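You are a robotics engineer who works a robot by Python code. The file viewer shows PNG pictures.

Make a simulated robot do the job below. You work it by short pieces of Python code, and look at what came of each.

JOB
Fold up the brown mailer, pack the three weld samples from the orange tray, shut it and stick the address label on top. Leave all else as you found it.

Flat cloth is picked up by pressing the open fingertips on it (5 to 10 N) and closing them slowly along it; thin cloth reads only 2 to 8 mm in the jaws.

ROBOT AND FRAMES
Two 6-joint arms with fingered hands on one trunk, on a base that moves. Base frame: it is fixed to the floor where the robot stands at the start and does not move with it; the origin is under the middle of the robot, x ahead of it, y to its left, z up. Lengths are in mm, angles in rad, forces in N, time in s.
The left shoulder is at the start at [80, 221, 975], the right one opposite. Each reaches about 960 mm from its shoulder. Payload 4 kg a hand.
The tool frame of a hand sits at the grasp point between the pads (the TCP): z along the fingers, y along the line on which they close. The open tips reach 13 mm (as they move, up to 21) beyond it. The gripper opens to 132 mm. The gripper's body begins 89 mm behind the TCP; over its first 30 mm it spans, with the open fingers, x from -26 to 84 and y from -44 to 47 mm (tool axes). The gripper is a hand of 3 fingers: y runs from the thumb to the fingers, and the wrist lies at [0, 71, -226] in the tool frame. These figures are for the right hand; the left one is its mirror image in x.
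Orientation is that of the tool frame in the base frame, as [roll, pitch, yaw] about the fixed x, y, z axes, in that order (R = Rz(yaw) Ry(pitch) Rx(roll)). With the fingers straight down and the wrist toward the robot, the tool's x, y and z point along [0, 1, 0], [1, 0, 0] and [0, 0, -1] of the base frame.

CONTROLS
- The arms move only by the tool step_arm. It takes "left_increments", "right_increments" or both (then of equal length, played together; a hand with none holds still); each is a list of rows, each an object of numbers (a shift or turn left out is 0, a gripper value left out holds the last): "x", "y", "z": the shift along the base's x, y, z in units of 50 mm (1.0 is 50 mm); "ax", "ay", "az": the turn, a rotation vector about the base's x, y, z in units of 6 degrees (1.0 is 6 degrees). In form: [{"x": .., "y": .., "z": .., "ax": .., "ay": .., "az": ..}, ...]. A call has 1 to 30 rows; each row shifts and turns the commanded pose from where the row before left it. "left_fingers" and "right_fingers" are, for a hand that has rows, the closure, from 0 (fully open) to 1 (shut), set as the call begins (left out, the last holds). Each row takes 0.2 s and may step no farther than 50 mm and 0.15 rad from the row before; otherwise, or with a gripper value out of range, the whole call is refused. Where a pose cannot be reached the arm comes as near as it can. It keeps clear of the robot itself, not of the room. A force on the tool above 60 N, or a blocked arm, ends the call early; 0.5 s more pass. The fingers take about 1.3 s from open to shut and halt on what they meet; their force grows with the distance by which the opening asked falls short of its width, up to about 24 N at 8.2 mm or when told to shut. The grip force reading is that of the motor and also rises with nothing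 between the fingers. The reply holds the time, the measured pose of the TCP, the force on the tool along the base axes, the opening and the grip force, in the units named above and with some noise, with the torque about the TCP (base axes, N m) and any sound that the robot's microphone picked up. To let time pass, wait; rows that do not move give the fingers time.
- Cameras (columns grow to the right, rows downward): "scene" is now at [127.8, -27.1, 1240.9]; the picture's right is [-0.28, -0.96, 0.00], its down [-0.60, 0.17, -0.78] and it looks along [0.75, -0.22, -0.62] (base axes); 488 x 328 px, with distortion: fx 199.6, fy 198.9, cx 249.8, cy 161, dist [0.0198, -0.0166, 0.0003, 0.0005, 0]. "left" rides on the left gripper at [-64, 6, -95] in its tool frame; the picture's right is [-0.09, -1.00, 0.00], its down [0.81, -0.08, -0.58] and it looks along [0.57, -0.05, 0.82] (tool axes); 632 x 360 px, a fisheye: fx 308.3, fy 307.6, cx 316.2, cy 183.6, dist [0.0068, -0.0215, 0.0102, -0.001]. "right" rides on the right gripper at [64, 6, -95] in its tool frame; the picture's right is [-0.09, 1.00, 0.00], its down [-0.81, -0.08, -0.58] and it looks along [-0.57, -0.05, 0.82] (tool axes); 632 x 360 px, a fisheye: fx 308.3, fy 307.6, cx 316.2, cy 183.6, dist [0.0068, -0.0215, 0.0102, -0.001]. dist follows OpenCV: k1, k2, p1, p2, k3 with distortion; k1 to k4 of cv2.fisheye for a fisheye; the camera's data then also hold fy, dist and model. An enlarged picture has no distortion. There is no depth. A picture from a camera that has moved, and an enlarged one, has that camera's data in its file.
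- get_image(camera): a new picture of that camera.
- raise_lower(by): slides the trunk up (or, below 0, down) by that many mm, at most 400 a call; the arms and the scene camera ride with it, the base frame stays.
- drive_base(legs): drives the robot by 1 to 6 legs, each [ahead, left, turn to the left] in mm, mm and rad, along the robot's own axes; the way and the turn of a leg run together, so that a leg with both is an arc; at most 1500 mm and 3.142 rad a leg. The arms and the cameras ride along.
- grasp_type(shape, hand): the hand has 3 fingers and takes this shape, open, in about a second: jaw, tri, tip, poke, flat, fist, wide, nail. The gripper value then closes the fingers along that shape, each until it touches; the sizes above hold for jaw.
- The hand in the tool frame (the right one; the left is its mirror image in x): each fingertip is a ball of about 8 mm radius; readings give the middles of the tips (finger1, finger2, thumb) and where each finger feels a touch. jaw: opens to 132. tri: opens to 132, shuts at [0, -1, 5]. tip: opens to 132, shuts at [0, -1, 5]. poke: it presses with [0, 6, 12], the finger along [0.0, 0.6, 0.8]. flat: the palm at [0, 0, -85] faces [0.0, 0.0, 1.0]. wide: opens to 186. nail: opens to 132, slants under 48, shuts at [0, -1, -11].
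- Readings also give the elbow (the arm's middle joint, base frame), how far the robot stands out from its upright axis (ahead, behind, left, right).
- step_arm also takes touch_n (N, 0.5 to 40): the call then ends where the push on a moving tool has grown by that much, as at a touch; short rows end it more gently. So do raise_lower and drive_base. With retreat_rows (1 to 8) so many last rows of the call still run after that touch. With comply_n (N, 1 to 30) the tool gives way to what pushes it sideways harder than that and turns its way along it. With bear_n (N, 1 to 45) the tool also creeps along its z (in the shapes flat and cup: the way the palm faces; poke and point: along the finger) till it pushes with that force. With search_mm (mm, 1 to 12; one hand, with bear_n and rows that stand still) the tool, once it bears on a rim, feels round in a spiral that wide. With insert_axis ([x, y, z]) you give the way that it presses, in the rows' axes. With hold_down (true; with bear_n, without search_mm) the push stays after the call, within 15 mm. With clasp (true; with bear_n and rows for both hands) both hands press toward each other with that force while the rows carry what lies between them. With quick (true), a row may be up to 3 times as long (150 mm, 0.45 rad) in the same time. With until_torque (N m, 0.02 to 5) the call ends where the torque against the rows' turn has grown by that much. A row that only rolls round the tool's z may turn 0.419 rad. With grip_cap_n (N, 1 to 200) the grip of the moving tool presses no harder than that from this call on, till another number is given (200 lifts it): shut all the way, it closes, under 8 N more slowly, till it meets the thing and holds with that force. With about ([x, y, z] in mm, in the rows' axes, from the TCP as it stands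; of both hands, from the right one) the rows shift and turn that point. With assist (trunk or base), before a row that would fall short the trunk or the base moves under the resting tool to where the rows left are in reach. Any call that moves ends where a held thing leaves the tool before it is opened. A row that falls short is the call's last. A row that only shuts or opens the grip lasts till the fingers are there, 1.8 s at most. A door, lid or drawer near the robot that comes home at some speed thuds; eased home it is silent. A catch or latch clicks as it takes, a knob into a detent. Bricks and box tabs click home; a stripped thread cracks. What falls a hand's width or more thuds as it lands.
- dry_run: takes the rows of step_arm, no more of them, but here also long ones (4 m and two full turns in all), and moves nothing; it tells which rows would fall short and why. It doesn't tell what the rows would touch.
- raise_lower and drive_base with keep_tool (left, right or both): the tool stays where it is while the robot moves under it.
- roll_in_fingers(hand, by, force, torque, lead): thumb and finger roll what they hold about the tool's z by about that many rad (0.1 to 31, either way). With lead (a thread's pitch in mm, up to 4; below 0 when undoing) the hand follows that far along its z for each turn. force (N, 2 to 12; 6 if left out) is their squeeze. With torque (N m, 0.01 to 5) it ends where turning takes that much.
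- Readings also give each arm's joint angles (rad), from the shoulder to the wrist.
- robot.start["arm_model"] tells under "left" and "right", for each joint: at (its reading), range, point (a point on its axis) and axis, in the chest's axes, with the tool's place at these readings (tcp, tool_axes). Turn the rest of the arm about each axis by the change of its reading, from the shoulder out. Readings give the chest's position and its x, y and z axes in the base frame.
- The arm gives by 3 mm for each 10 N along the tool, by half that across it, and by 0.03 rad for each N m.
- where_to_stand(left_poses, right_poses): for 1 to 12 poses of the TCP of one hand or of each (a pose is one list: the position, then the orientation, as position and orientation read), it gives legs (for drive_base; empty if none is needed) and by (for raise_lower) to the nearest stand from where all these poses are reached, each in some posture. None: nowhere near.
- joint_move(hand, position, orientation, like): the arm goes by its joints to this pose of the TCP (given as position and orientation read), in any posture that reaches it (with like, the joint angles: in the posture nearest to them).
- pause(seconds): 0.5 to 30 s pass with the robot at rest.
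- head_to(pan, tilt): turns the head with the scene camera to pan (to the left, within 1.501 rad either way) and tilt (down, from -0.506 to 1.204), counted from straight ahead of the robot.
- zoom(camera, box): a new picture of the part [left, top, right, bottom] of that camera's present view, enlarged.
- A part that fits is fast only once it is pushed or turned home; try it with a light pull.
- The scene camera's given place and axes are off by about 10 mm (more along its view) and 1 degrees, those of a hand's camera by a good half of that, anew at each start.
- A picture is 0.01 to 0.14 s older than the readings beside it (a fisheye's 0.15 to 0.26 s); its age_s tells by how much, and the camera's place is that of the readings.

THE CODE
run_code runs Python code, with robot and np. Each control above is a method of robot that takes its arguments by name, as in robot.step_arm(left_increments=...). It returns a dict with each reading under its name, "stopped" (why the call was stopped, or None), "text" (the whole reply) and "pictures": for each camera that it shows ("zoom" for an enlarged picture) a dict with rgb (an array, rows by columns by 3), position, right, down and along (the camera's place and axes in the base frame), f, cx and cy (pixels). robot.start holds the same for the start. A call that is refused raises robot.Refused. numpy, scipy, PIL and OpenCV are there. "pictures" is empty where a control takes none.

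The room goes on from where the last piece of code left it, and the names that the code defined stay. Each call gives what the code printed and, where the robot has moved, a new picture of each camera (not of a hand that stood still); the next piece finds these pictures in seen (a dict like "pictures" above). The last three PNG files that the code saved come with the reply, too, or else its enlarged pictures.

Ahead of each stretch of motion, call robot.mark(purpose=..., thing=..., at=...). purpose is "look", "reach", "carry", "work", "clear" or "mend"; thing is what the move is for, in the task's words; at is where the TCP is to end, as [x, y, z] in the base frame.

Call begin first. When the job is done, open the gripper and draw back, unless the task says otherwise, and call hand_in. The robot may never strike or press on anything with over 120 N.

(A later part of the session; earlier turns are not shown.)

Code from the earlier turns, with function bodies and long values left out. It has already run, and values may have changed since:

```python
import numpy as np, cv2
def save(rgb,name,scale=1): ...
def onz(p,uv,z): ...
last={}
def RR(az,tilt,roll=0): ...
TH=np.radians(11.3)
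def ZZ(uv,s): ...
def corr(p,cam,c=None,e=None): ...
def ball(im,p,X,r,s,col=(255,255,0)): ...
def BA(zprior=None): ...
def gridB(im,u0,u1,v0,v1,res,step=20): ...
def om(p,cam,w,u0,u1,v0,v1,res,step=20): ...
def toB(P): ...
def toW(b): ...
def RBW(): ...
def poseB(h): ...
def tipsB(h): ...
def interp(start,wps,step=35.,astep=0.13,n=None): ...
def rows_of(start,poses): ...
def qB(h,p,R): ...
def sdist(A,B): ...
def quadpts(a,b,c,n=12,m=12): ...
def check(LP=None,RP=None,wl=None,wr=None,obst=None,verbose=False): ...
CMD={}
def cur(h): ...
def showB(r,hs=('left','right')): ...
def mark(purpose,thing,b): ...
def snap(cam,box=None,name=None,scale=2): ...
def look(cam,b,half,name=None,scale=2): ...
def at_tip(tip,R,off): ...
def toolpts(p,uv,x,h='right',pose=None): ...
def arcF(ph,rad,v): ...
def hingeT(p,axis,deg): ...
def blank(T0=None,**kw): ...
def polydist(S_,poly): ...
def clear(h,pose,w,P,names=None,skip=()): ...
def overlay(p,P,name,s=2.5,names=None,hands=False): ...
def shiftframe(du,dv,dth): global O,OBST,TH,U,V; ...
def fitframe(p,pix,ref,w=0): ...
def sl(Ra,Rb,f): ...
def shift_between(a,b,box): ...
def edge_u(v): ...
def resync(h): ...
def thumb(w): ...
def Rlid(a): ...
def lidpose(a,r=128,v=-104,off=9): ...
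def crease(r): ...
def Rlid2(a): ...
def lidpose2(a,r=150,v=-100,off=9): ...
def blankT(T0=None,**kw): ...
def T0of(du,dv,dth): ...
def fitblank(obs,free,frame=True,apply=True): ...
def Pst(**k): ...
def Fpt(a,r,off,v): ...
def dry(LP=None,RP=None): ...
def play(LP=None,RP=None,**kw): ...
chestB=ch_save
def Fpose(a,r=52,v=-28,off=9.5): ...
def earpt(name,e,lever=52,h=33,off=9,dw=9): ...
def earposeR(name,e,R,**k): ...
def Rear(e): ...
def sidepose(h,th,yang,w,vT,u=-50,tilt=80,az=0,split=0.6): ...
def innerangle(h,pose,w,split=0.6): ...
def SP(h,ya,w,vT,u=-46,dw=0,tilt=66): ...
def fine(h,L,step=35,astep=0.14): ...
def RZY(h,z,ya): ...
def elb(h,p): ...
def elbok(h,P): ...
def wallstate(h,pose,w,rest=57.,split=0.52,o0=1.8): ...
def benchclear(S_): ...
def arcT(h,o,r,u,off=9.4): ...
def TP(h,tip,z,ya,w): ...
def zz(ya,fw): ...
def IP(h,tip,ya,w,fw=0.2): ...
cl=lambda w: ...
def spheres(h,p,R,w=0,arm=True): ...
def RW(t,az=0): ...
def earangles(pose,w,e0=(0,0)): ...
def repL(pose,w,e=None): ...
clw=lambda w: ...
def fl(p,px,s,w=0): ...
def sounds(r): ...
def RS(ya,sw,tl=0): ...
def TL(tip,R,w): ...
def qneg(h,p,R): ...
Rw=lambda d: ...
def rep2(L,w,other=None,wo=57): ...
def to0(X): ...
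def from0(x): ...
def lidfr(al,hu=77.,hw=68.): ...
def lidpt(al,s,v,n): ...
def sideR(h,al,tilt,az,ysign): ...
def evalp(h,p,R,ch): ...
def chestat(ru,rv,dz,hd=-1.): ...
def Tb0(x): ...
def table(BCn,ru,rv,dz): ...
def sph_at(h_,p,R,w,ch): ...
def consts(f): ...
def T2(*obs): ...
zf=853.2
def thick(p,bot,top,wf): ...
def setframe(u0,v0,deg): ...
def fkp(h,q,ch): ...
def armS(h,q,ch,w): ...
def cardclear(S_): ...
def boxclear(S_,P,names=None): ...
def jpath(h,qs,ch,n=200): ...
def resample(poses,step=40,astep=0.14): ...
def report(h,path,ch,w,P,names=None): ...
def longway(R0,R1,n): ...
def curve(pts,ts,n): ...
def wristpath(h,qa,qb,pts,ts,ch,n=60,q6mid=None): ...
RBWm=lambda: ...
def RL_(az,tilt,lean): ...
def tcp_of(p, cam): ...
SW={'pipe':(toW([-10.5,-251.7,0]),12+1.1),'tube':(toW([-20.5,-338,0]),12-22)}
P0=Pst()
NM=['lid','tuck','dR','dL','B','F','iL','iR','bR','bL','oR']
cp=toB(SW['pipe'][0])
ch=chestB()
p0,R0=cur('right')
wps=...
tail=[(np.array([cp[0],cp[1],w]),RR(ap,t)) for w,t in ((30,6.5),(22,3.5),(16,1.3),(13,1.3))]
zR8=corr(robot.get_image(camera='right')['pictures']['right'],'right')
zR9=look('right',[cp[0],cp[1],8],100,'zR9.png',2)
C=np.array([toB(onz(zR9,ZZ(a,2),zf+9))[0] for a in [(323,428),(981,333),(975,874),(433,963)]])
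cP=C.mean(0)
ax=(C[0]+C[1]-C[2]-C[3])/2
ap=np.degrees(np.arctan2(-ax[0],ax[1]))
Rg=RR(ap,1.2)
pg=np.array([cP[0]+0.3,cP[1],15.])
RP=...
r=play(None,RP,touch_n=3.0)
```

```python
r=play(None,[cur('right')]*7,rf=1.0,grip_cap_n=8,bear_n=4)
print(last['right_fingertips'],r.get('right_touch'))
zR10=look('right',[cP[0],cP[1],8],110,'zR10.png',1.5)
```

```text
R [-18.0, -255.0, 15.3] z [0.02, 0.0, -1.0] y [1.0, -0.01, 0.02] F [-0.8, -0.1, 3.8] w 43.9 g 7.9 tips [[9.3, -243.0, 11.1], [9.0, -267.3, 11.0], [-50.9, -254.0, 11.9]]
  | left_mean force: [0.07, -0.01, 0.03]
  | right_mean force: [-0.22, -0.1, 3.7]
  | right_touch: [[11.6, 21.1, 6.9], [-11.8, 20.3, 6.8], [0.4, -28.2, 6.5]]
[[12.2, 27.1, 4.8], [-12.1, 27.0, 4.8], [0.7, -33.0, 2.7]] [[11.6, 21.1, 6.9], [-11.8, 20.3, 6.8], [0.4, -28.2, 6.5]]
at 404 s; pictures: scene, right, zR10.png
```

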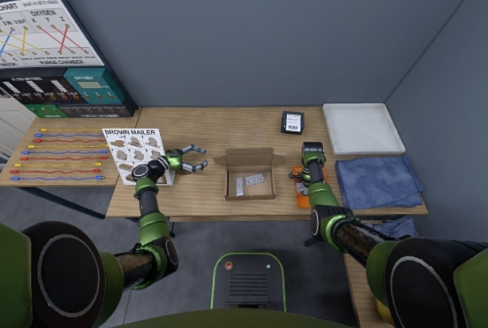

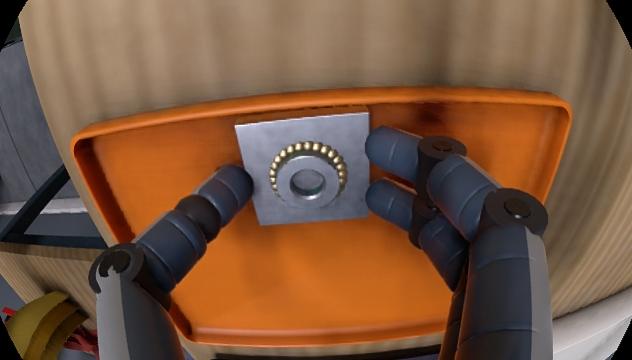

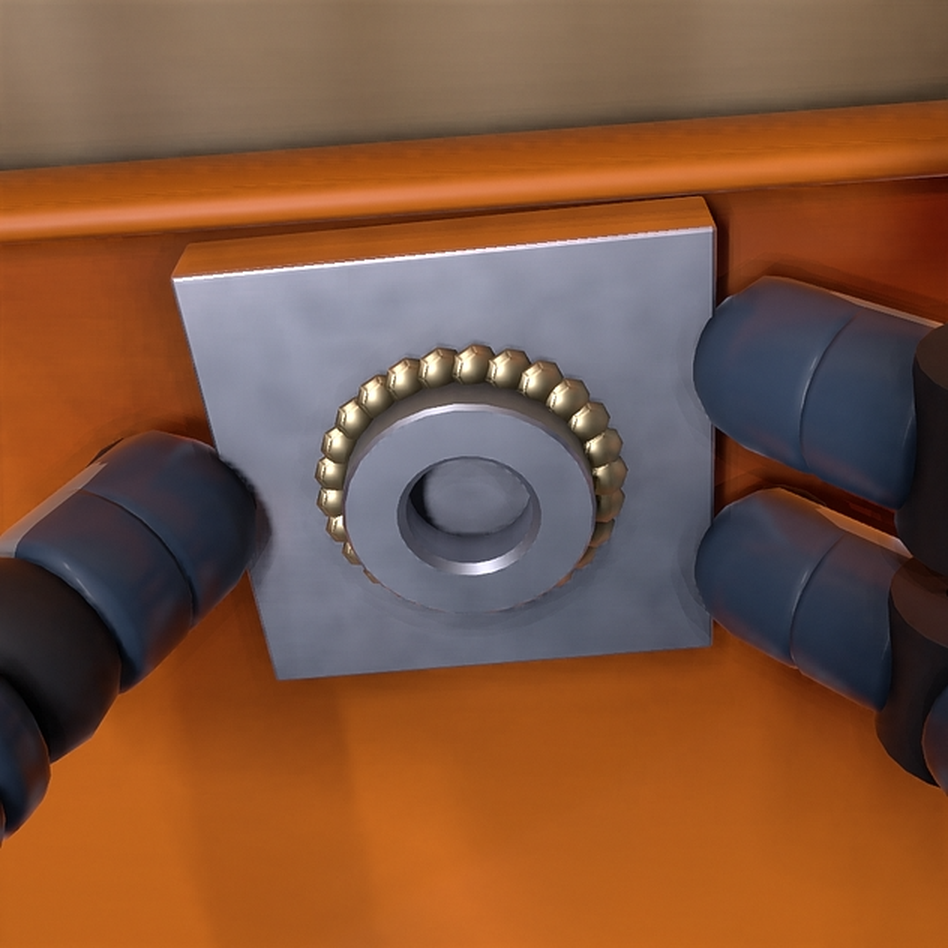

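```python
p0,R0=poseB('right'); CMD['right']=(p0-[0,0,1.2],cur('right')[1]); p0,R0=cur('right')
mark('carry','weld sample (pipe on plate)',[-26,-38,16])
RP=[(p0+[0,-0.3,3],RR(ap,1.8)),(p0+[0,-1,7],RR(ap,3.2)),(p0+[0,-2,12],RR(ap,5.2))]
r=play(None,RP+[RP[-1]]*2)
print(last['right_fingertips'],r.get('right_touch'))
zR11=look('right',[cP[0],cP[1],16],110,'zR11.png',1.5)
```

```text
STOPPED: stopped in row 5 (right hand): the held thing left the tool; the commanded pose is now the measured one
R [-18.9, -257.2, 24.0] z [0.08, -0.01, -1.0] y [1.0, -0.01, 0.08] F [-0.3, 0.3, 0.7] w 26.8 g 7.9 tips [[-5.0, -246.1, 22.1], [-3.1, -269.3, 23.1], [-37.6, -256.6, 20.6]]
  | left_mean force: [-0.47, 0.29, -0.12]
  | right_mean force: [1.06, -0.64, 0.51]
  | right_touch: [-, -, [2.3, -13.6, 7.7]]
  | stopped in row 5 (right hand): the held thing left the tool; the commanded pose is now the measured one
[[11.2, 13.6, 3.0], [-12.0, 15.8, 2.3], [0.4, -18.9, 1.9]] [None, None, [2.3, -13.6, 7.7]]
at 406 s; pictures: scene, right, zR11.png
```

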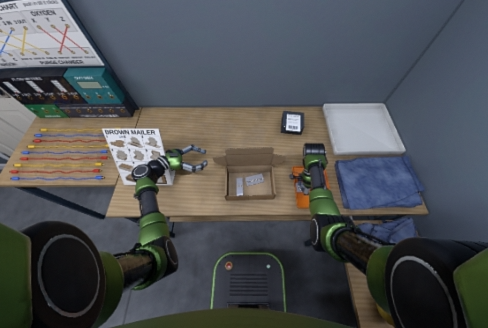

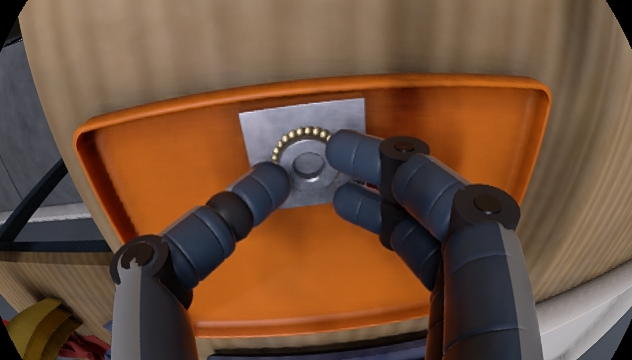

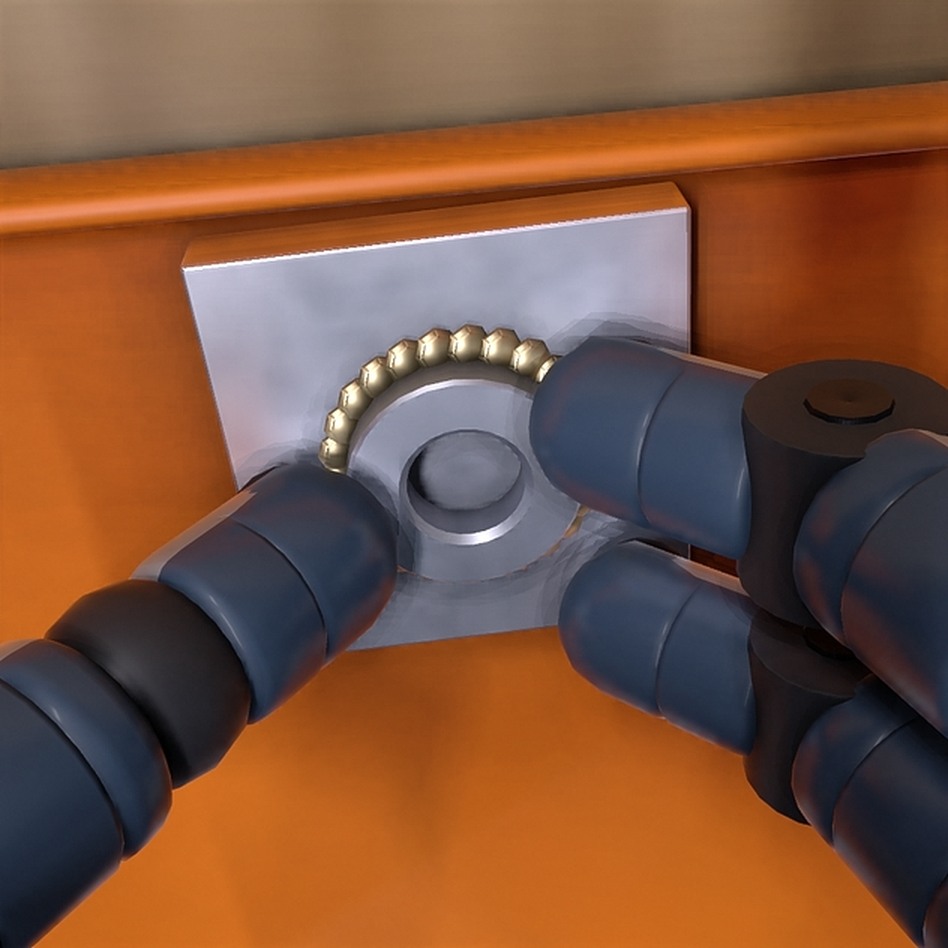

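```python
mark('mend','weld sample (pipe on plate)',[cP[0],cP[1],15])
p0,R0=cur('right')
r=play(None,[(np.array([cP[0]-1,cP[1]-1,30.]),RR(ap,7)),(np.array([cP[0]-1,cP[1],34.]),RR(ap,8.3))],rf=cl(50),quiet=True)
r=robot.grasp_type(shape='nail',hand='right'); showB(r,('right',)); print(last['right_fingertips'])
r=play(None,[cur('right')]*4,rf=cl(56))
print(last['right_fingertips'])
zN=snap('right',[190,80,450,260],'zN.png',2)
zN2=snap('left',None,'zN2.png',2)
```

```text
R [-21.7, -253.8, 34.9] z [0.15, -0.0, -0.99] y [0.99, -0.01, 0.15] F [0.2, -0.0, -0.1] w 131.5 g 0.0 tips [[51.4, -242.7, 39.8], [50.7, -266.0, 39.6], [-92.7, -253.3, 19.3]]
[[11.7, 73.0, 5.8], [-11.6, 72.4, 5.9], [-0.1, -72.5, 5.2]]
R [-21.7, -253.8, 34.9] z [0.15, -0.0, -0.99] y [0.99, -0.01, 0.15] F [0.2, 0.1, -0.9] w 56.3 g 0.1 tips [[13.7, -241.9, 45.6], [12.9, -266.0, 46.4], [-58.7, -253.6, 36.7]]
  | left_mean force: [0.01, -0.07, -0.15]
  | right_mean force: [-0.07, 0.01, -0.19]
[[12.2, 36.5, -5.4], [-11.9, 36.0, -6.3], [-0.1, -36.3, -7.1]]
at 411 s; pictures: scene, right, zN.png, zN2.png
```

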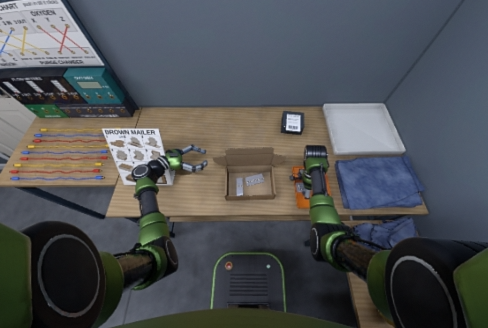

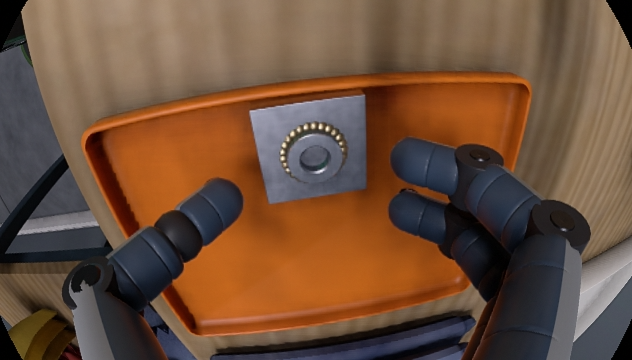

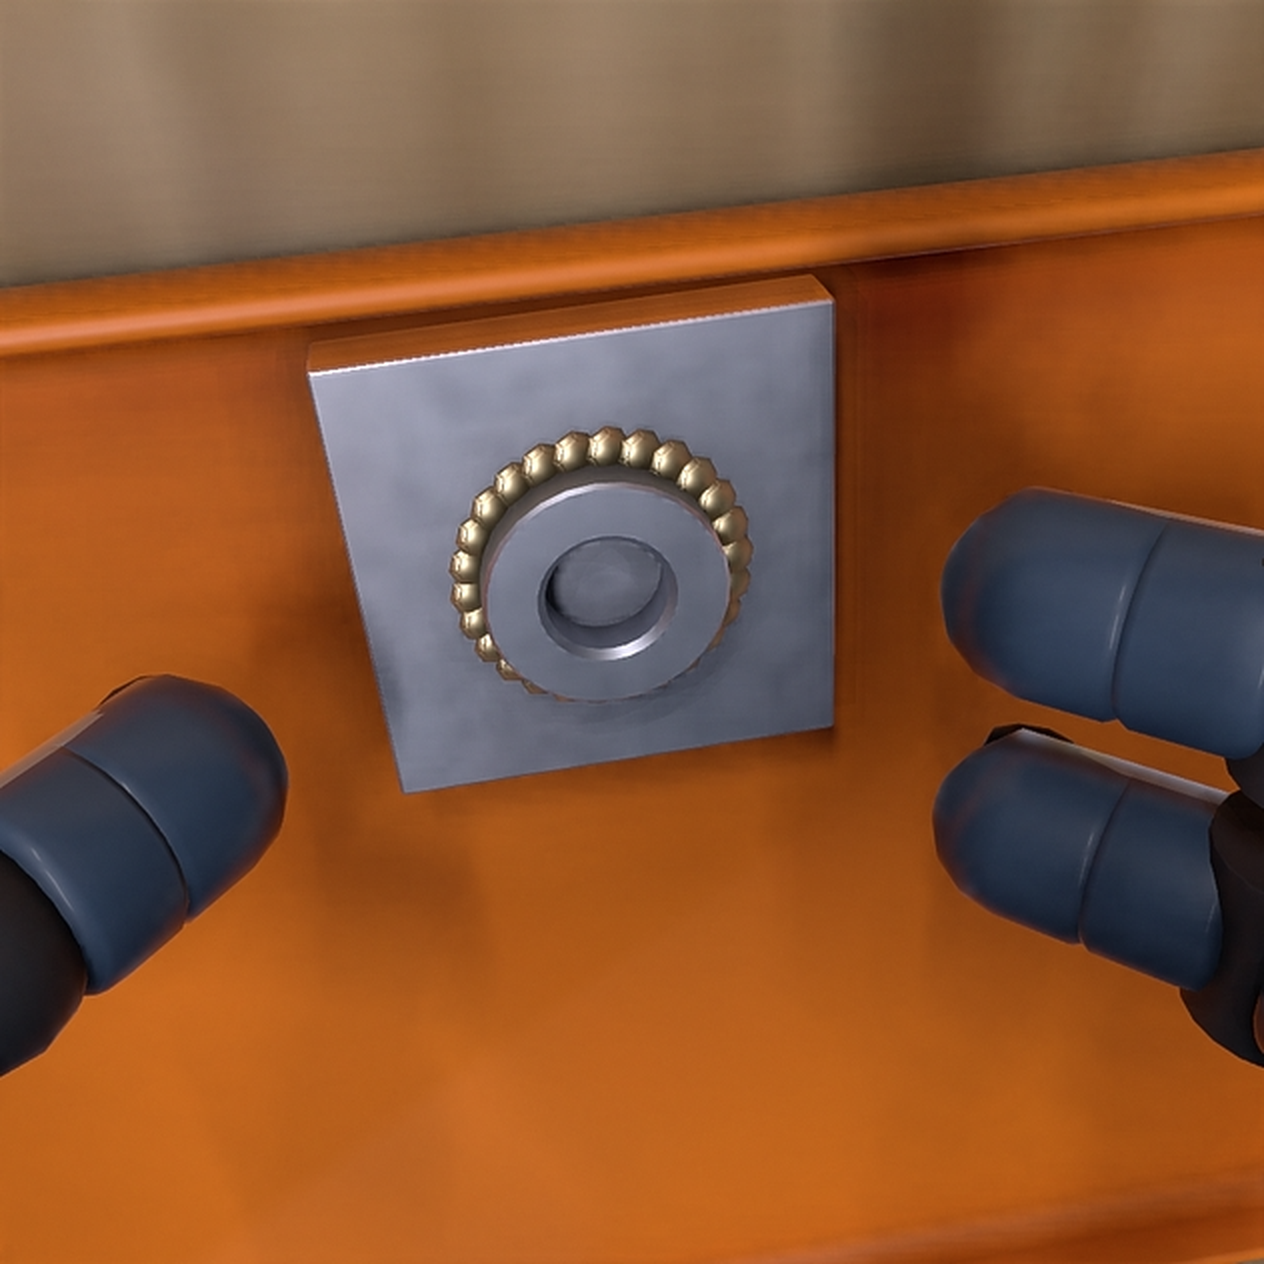

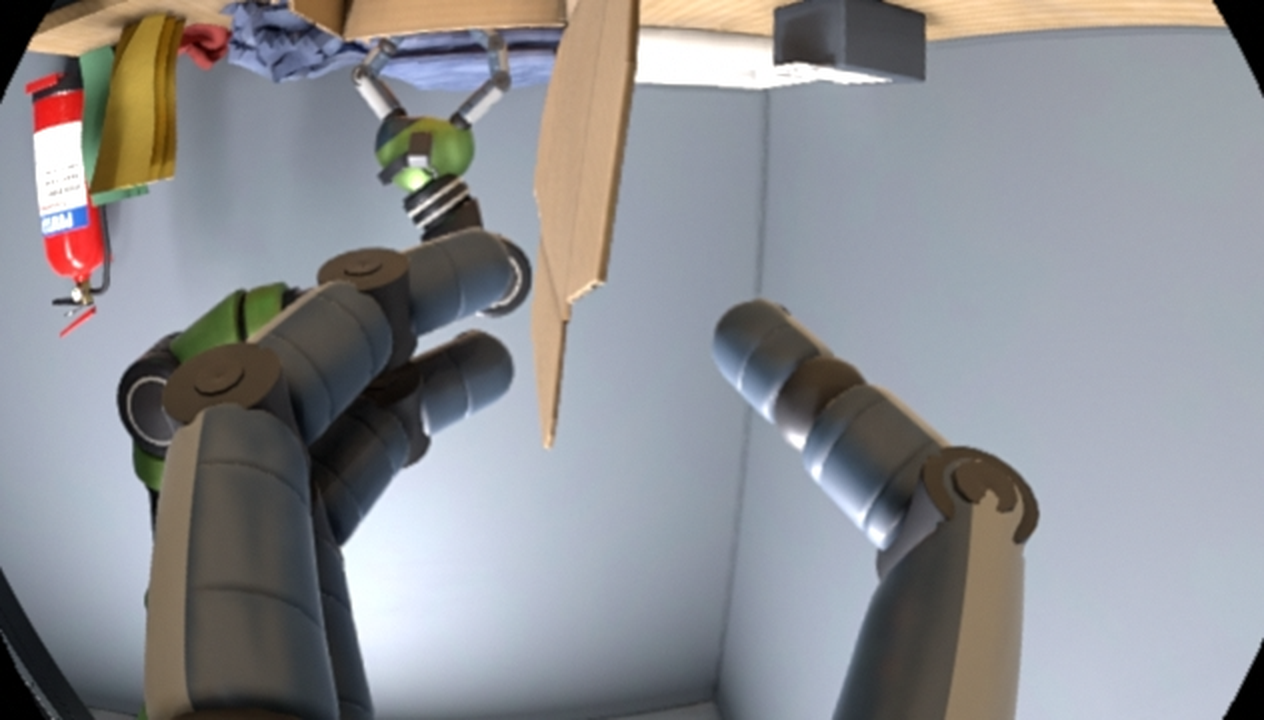

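```python
def tcp_pic(cam):
    """one fresh picture: corrected camera and the TCP pose (B) of the same readings"""
    raw=robot.get_image(camera=cam)['pictures'][cam]
    sx=1 if cam=='right' else -1
    Ct=np.array([[-0.09*sx*sx,1.0*sx,0],[-0.81*sx,-0.08,-0.58],[-0.57*sx,-0.05,0.82]]).T
    R=RBWm()@poseB(cam)[1]
    return toB(np.array(raw['position'])-R@np.array([64*sx,6,-95.])),corr(raw,cam)
ts=[tcp_pic('right') for _ in range(4)]
print([t[0].round(1) for t in ts], poseB('right')[0], cur('right')[0])
print(toB(zN['position']),toB(ts[0][1]['position']))
C=np.array([toB(onz(zN,ZZ(a,2),zf+9))[0] for a in [(309,375),(833,301),(833,726),(405,793)]]); print(C.round(1),C.mean(0))
ax=(C[0]+C[1]-C[2]-C[3])/2; print(np.degrees(np.arctan2(-ax[0],ax[1])))
```

```text
[array([ -22.2, -255.9,   35. ]), array([ -22.2, -255.9,   35. ]), array([ -22.2, -255.9,   35. ]), array([ -22.2, -255.9,   35. ])] [ -21.72458573 -253.82242882   34.92305551] [ -21.16638765 -254.93003141   34.        ]
[ -29.27383377 -189.09572918  129.81079577] [ -29.27383377 -189.09572918  129.81079577]
[[ -44.  -231.4    9. ]
 [   4.6 -231.4    9. ]
 [   4.5 -280.1    9. ]
 [ -44.1 -279.8    9. ]] [ -19.74747003 -255.67995858    9.02305551]
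-0.12143999255655756
at 411 s; pictures: none, as the robot has not moved
```

```python
ap=-0.3; Rg=RR(ap,0.3)
RP=[(np.array([-21.2,-255,26.]),RR(ap,5.5)),(np.array([-21.2,-255,18.]),RR(ap,2.5)),(np.array([-21.2,-255,12.]),RR(ap,0.8)),(np.array([-21.2,-255,10.]),Rg)]
r=play(None,RP,rf=cl(53))
print(last['right_fingertips'])
zN=snap('right',[190,80,450,260],'zN.png',2)
```

```text
R [-22.1, -255.4, 10.4] z [0.01, 0.0, -1.0] y [1.0, -0.0, 0.01] F [0.6, 0.2, -0.9] w 52.8 g 0.1 tips [[11.4, -242.3, 17.9], [11.0, -266.8, 18.4], [-57.3, -255.6, 18.3]]
[[13.2, 33.5, -7.2], [-11.3, 33.2, -7.7], [-0.3, -35.1, -8.1]]
at 413 s; pictures: scene, right, zN.png
```

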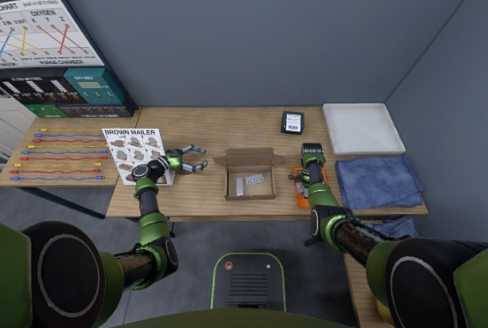

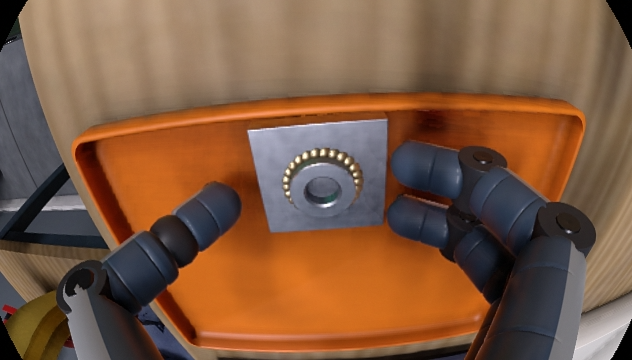

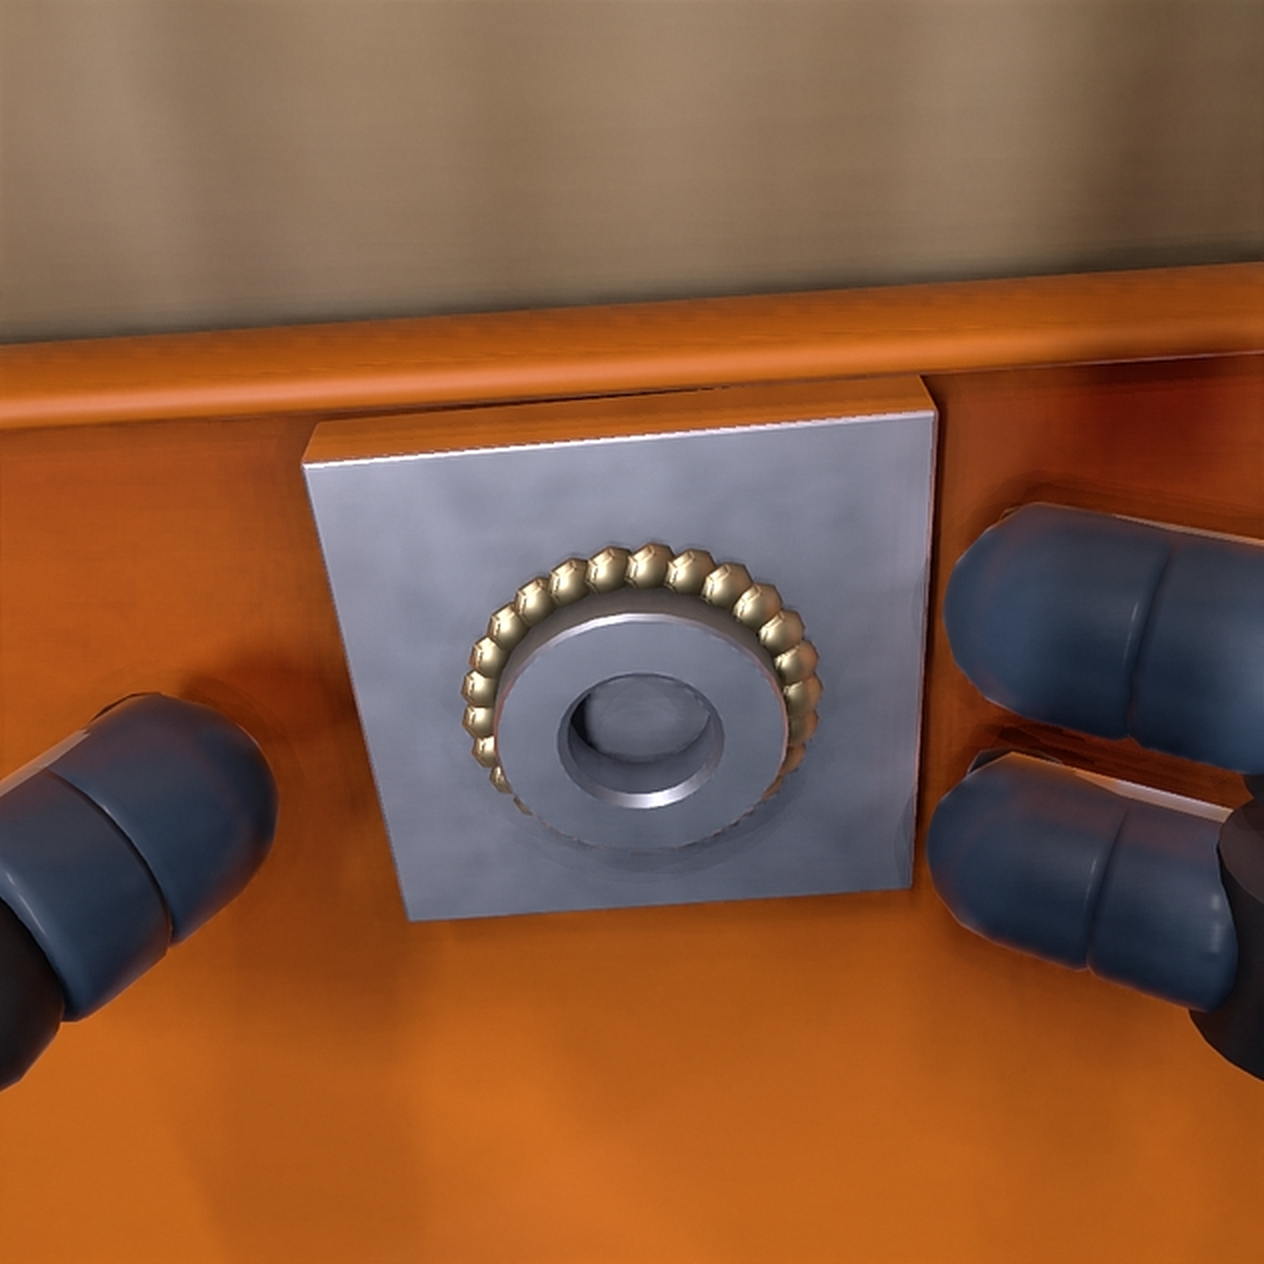

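```python
C=np.array([toB(onz(zN,ZZ(a,2),zf+9))[0] for a in [(304,464),(935,413),(911,888),(409,920)]]); t,_=tcp_pic('right'); print(C.round(1),C.mean(0)-t)
# tip edges in the same picture, at the height of the tips' middles
for a in [(945,608),(928,848),(278,805)]: print(toB(onz(zN,ZZ(a,2),zf+18.3))[0].round(1))
p0,R0=cur('right'); du=2.6
RP=[(p0+[du*0.7,0,-2],R0),(p0+[du,0,-4.5],R0)]+[(p0+[du,0,-4.5-1.3*i],R0) for i in range(1,7)]
r=play(None,RP,touch_n=3.0)
print(last['right_fingertips'],r.get('right_touch'))
zN=snap('right',[190,80,450,260],'zN.png',2)
```

```text
[[ -43.8 -231.4    9. ]
 [   4.6 -231.6    9. ]
 [   4.6 -280.     9. ]
 [ -44.1 -279.8    9. ]] [ 2.62719171  0.52497298 -1.39323033]
[   4.  -243.2   18.3]
[   3.8 -266.8   18.3]
[ -49.9 -257.2   18.3]
STOPPED: stopped in row 8 (right hand): the force on the tool changed by as much as was asked; the commanded pose now lies on the row's line, as far along as the tool got
R [-20.9, -255.2, 3.1] z [0.01, 0.0, -1.0] y [1.0, -0.01, 0.01] F [0.2, 1.3, 2.0] w 53.4 g 0.1 tips [[12.6, -242.2, 10.6], [12.2, -266.7, 11.0], [-55.7, -254.8, 11.6]]
  | right_touch: [-, -, [0.4, -37.1, 2.0]]
  | stopped in row 8 (right hand): the force on the tool changed by as much as was asked; the commanded pose now lies on the row's line, as far along as the tool got
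[[13.2, 33.5, -7.2], [-11.3, 33.2, -7.7], [0.3, -34.7, -8.7]] [None, None, [0.4, -37.1, 2.0]]
at 415 s; pictures: scene, right, zN.png
```

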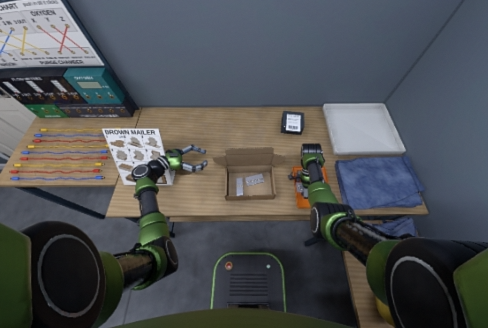

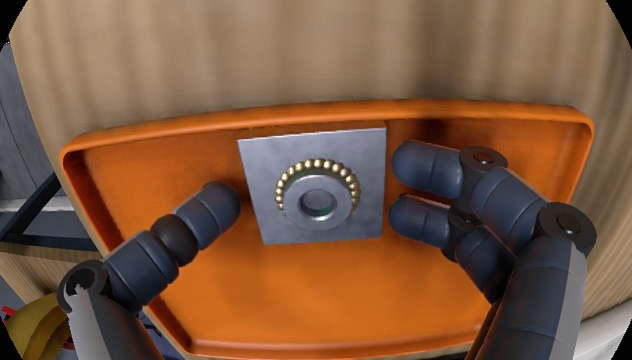

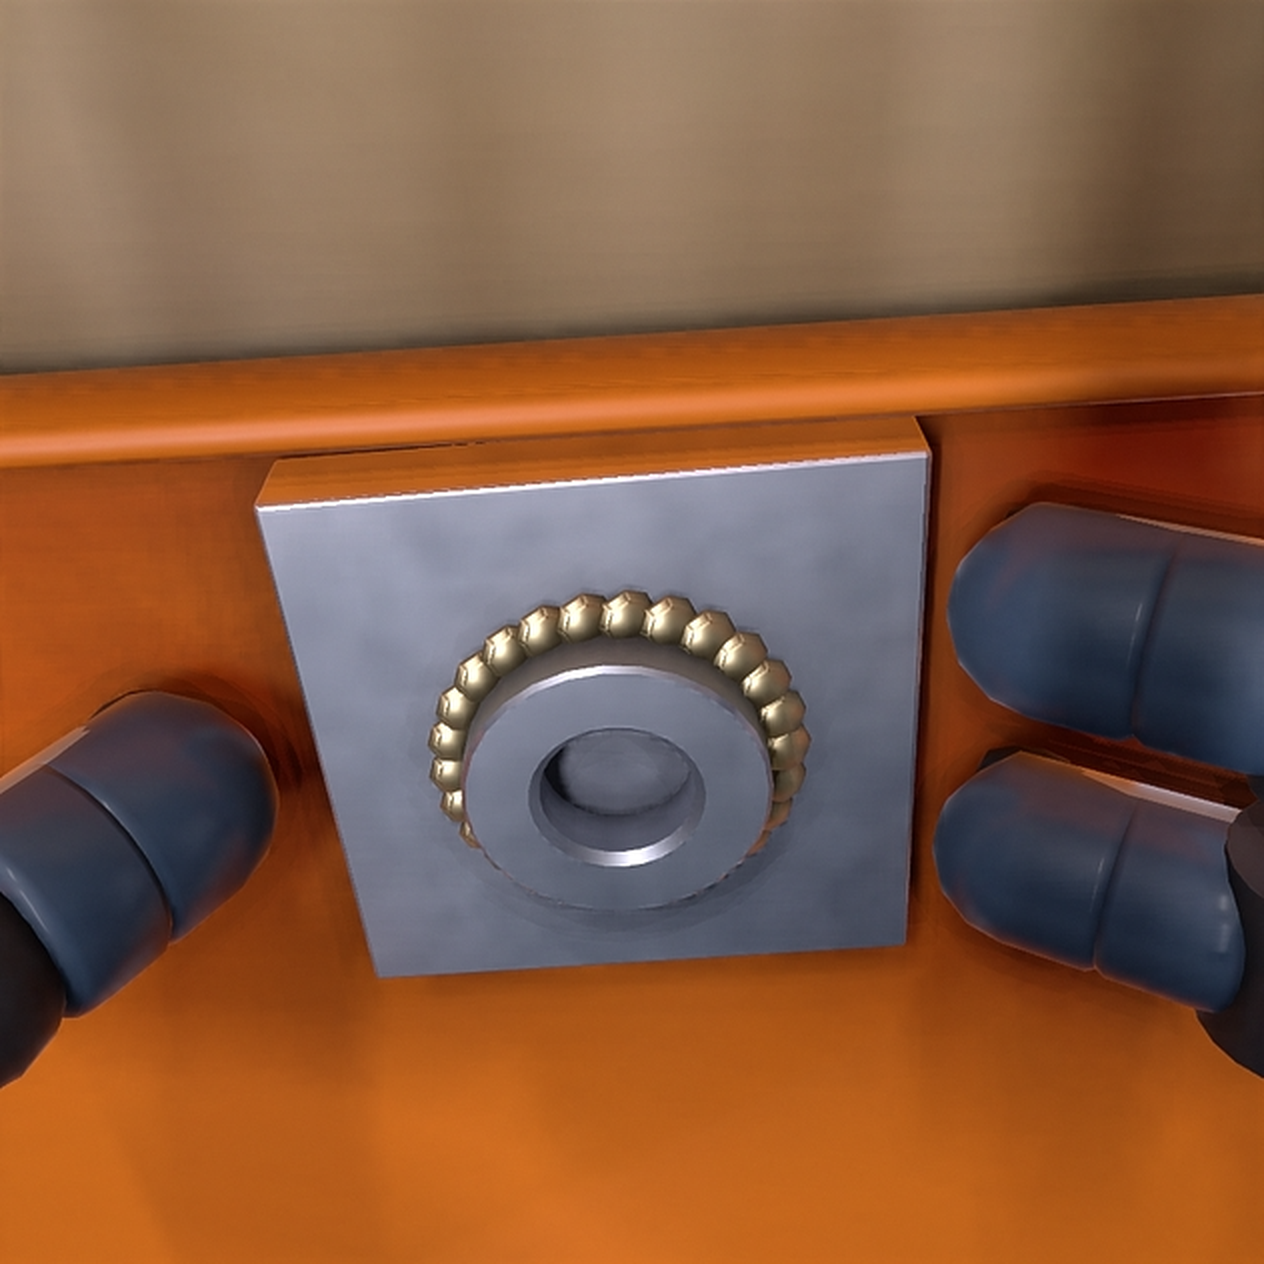

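```python
p0,R0=cur('right')
r=play(None,[(p0+[-0.5,0,-1.2],R0),(p0+[-0.8,0,-2.2],R0)],rf=cl(49),quiet=True)
r=play(None,[cur('right')]*4,bear_n=5)
print(last['right_fingertips'],r.get('right_touch'))
r=play(None,[cur('right')]*6,rf=1.0,grip_cap_n=8,bear_n=5)
print(last['right_fingertips'],r.get('right_touch'))
zN=snap('right',[190,80,450,260],'zN.png',2)
```

```text
R [-20.6, -255.2, -1.2] z [0.01, 0.0, -1.0] y [1.0, -0.0, 0.01] F [-0.5, -0.2, 4.3] w 45.0 g 0.6 tips [[9.8, -243.3, 10.0], [9.8, -267.6, 10.1], [-52.0, -255.0, 10.9]]
  | left_mean force: [0.09, 0.03, -0.19]
  | right_mean force: [0.32, -0.22, 3.65]
  | right_touch: [[12.1, 23.7, -9.2], [-10.6, 24.1, -9.6], [0.3, -28.4, -3.8]]
[[12.1, 30.4, -11.0], [-12.2, 30.5, -11.1], [0.1, -31.3, -12.3]] [[12.1, 23.7, -9.2], [-10.6, 24.1, -9.6], [0.3, -28.4, -3.8]]
R [-20.6, -255.1, -1.7] z [0.01, 0.0, -1.0] y [1.0, -0.0, 0.01] F [-0.4, -0.3, 5.2] w 44.3 g 6.8 tips [[9.2, -243.3, 10.0], [8.6, -266.7, 9.1], [-50.9, -255.2, 11.3]]
  | left_mean force: [0.05, -0.1, -0.04]
  | right_mean force: [-0.43, -0.52, 4.07]
  | right_touch: [[12.2, 23.5, -9.3], [-10.4, 23.8, -8.4], [-0.4, -25.7, -7.5]]
[[11.9, 29.8, -11.5], [-11.5, 29.3, -10.6], [-0.1, -30.2, -13.2]] [[12.2, 23.5, -9.3], [-10.4, 23.8, -8.4], [-0.4, -25.7, -7.5]]
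at 418 s; pictures: scene, right, zN.png
```

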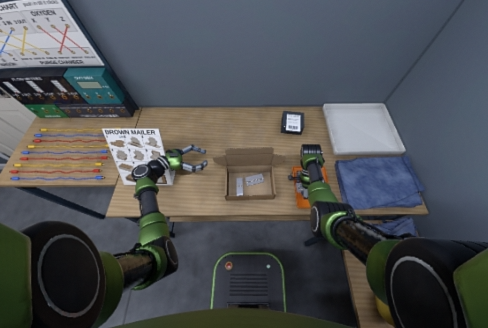

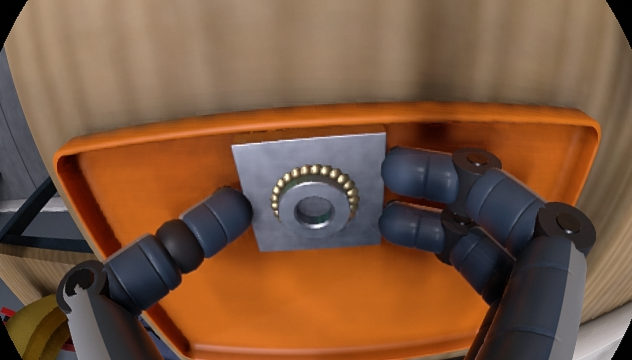

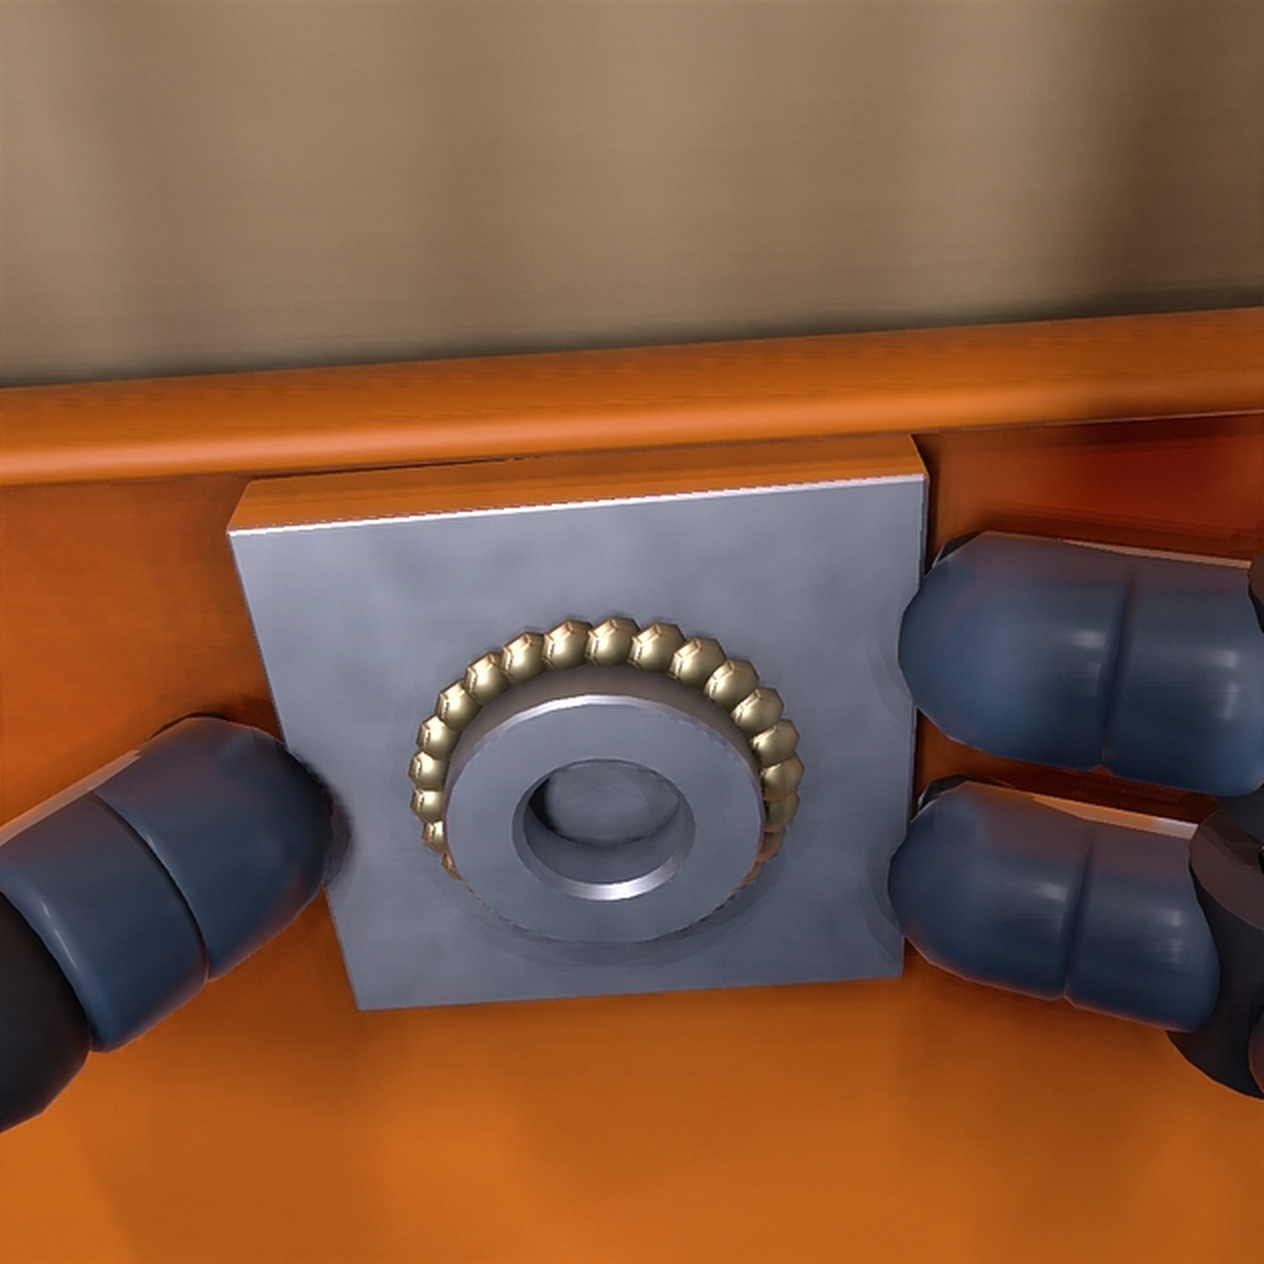

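```python
p0,_=poseB('right'); R1=RR(ap,1.5); p0=cur('right')[0]
r=play(None,[(p0+[0,0,0.5],R1)]*2,rf=cl(52),quiet=False)
print(last['right_fingertips'],r.get('right_touch'))
r=play(None,[cur('right')]*6,bear_n=18)
print(last['right_fingertips'],r.get('right_touch'),last['right_ft_torque'])
zN=snap('right',[190,80,450,260],'zN.png',2)
```

```text
R [-19.0, -253.9, 0.5] z [0.02, -0.0, -1.0] y [1.0, -0.0, 0.02] F [-0.4, -0.2, 9.4] w 47.7 g 0.1 tips [[14.6, -241.9, 9.3], [15.1, -266.1, 9.6], [-51.2, -253.3, 10.5]]
  | right_touch: [-, -, [0.0, -30.8, -1.5]]
[[12.0, 33.7, -8.2], [-12.2, 34.3, -8.4], [0.4, -32.0, -10.6]] [None, None, [0.0, -30.8, -1.5]]
R [-17.1, -254.8, 1.9] z [0.01, -0.0, -1.0] y [1.0, -0.0, 0.01] F [3.6, 1.0, 18.8] w 51.2 g 0.0 tips [[16.4, -243.0, 10.6], [17.1, -267.1, 10.7], [-51.2, -255.3, 11.3]]
  | left_mean force: [-0.14, 0.0, -0.33]
  | right_mean force: [2.13, 0.96, 15.93]
  | right_touch: [-, -, [1.2, -33.8, -0.2]]
[[11.9, 33.6, -8.4], [-12.2, 34.3, -8.4], [-0.6, -34.0, -9.7]] [None, None, [1.2, -33.8, -0.2]] [-0.15, 0.63, -0.03]
at 421 s; pictures: scene, right, zN.png
```

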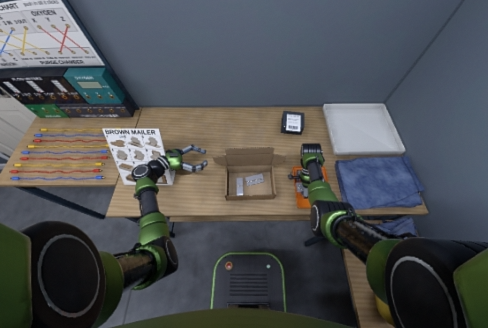

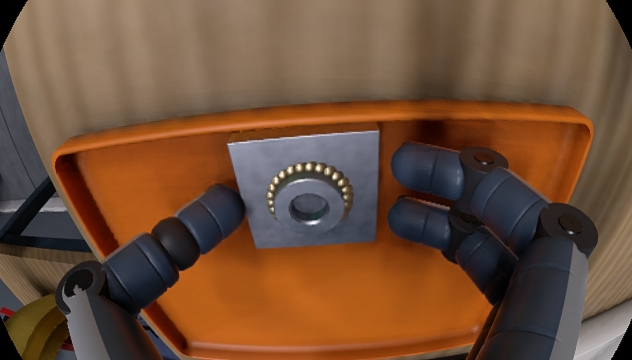

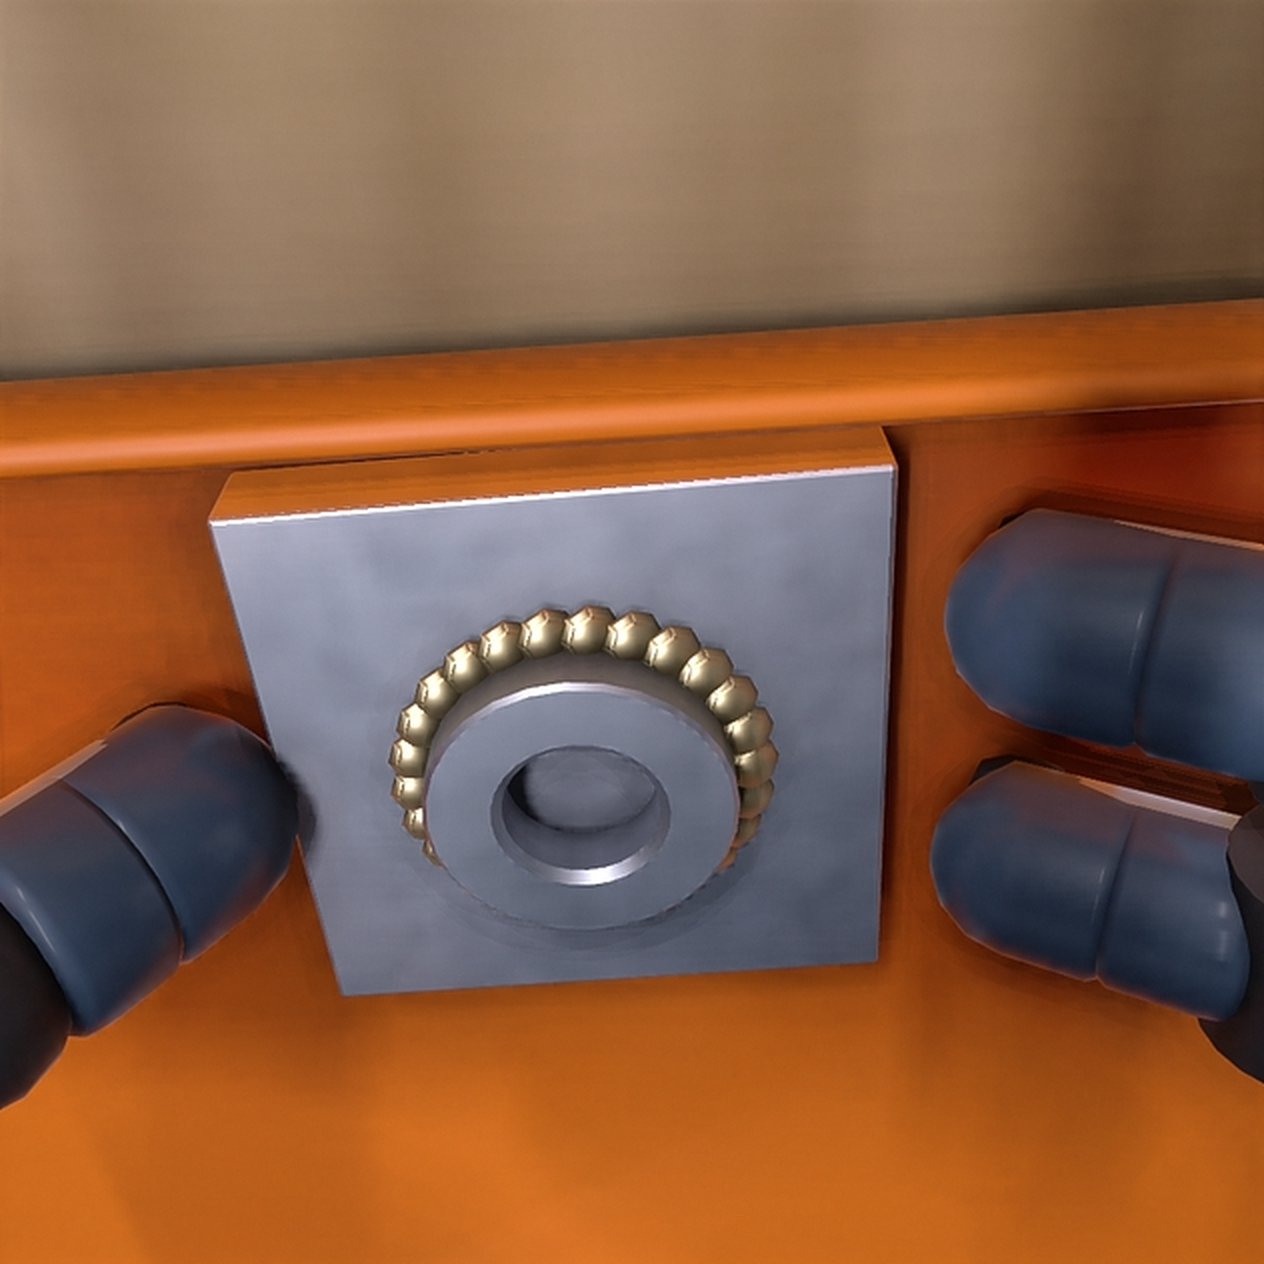

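```python
r=play(None,[cur('right')]*6,rf=1.0,grip_cap_n=12,bear_n=18)
print(last['right_fingertips'],r.get('right_touch'),last['right_ft_torque'])
zN=snap('right',[190,80,450,260],'zN.png',2)
```

```text
R [-20.7, -255.5, -2.7] z [0.01, -0.0, -1.0] y [1.0, -0.0, 0.01] F [-3.6, 1.5, 17.5] w 45.0 g 11.8 tips [[7.7, -244.2, 8.5], [7.4, -267.9, 9.0], [-51.5, -255.8, 11.0]]
  | left_mean force: [0.11, -0.01, -0.11]
  | right_mean force: [-2.16, -0.6, 16.26]
  | right_touch: [[12.5, 24.4, -10.3], [-10.7, 22.6, -10.7], [-1.0, -26.8, -8.0]]
[[11.4, 28.5, -10.8], [-12.3, 28.3, -11.3], [-0.4, -30.6, -14.1]] [[12.5, 24.4, -10.3], [-10.7, 22.6, -10.7], [-1.0, -26.8, -8.0]] [-0.07, 0.32, -0.04]
at 423 s; pictures: scene, right, zN.png
```

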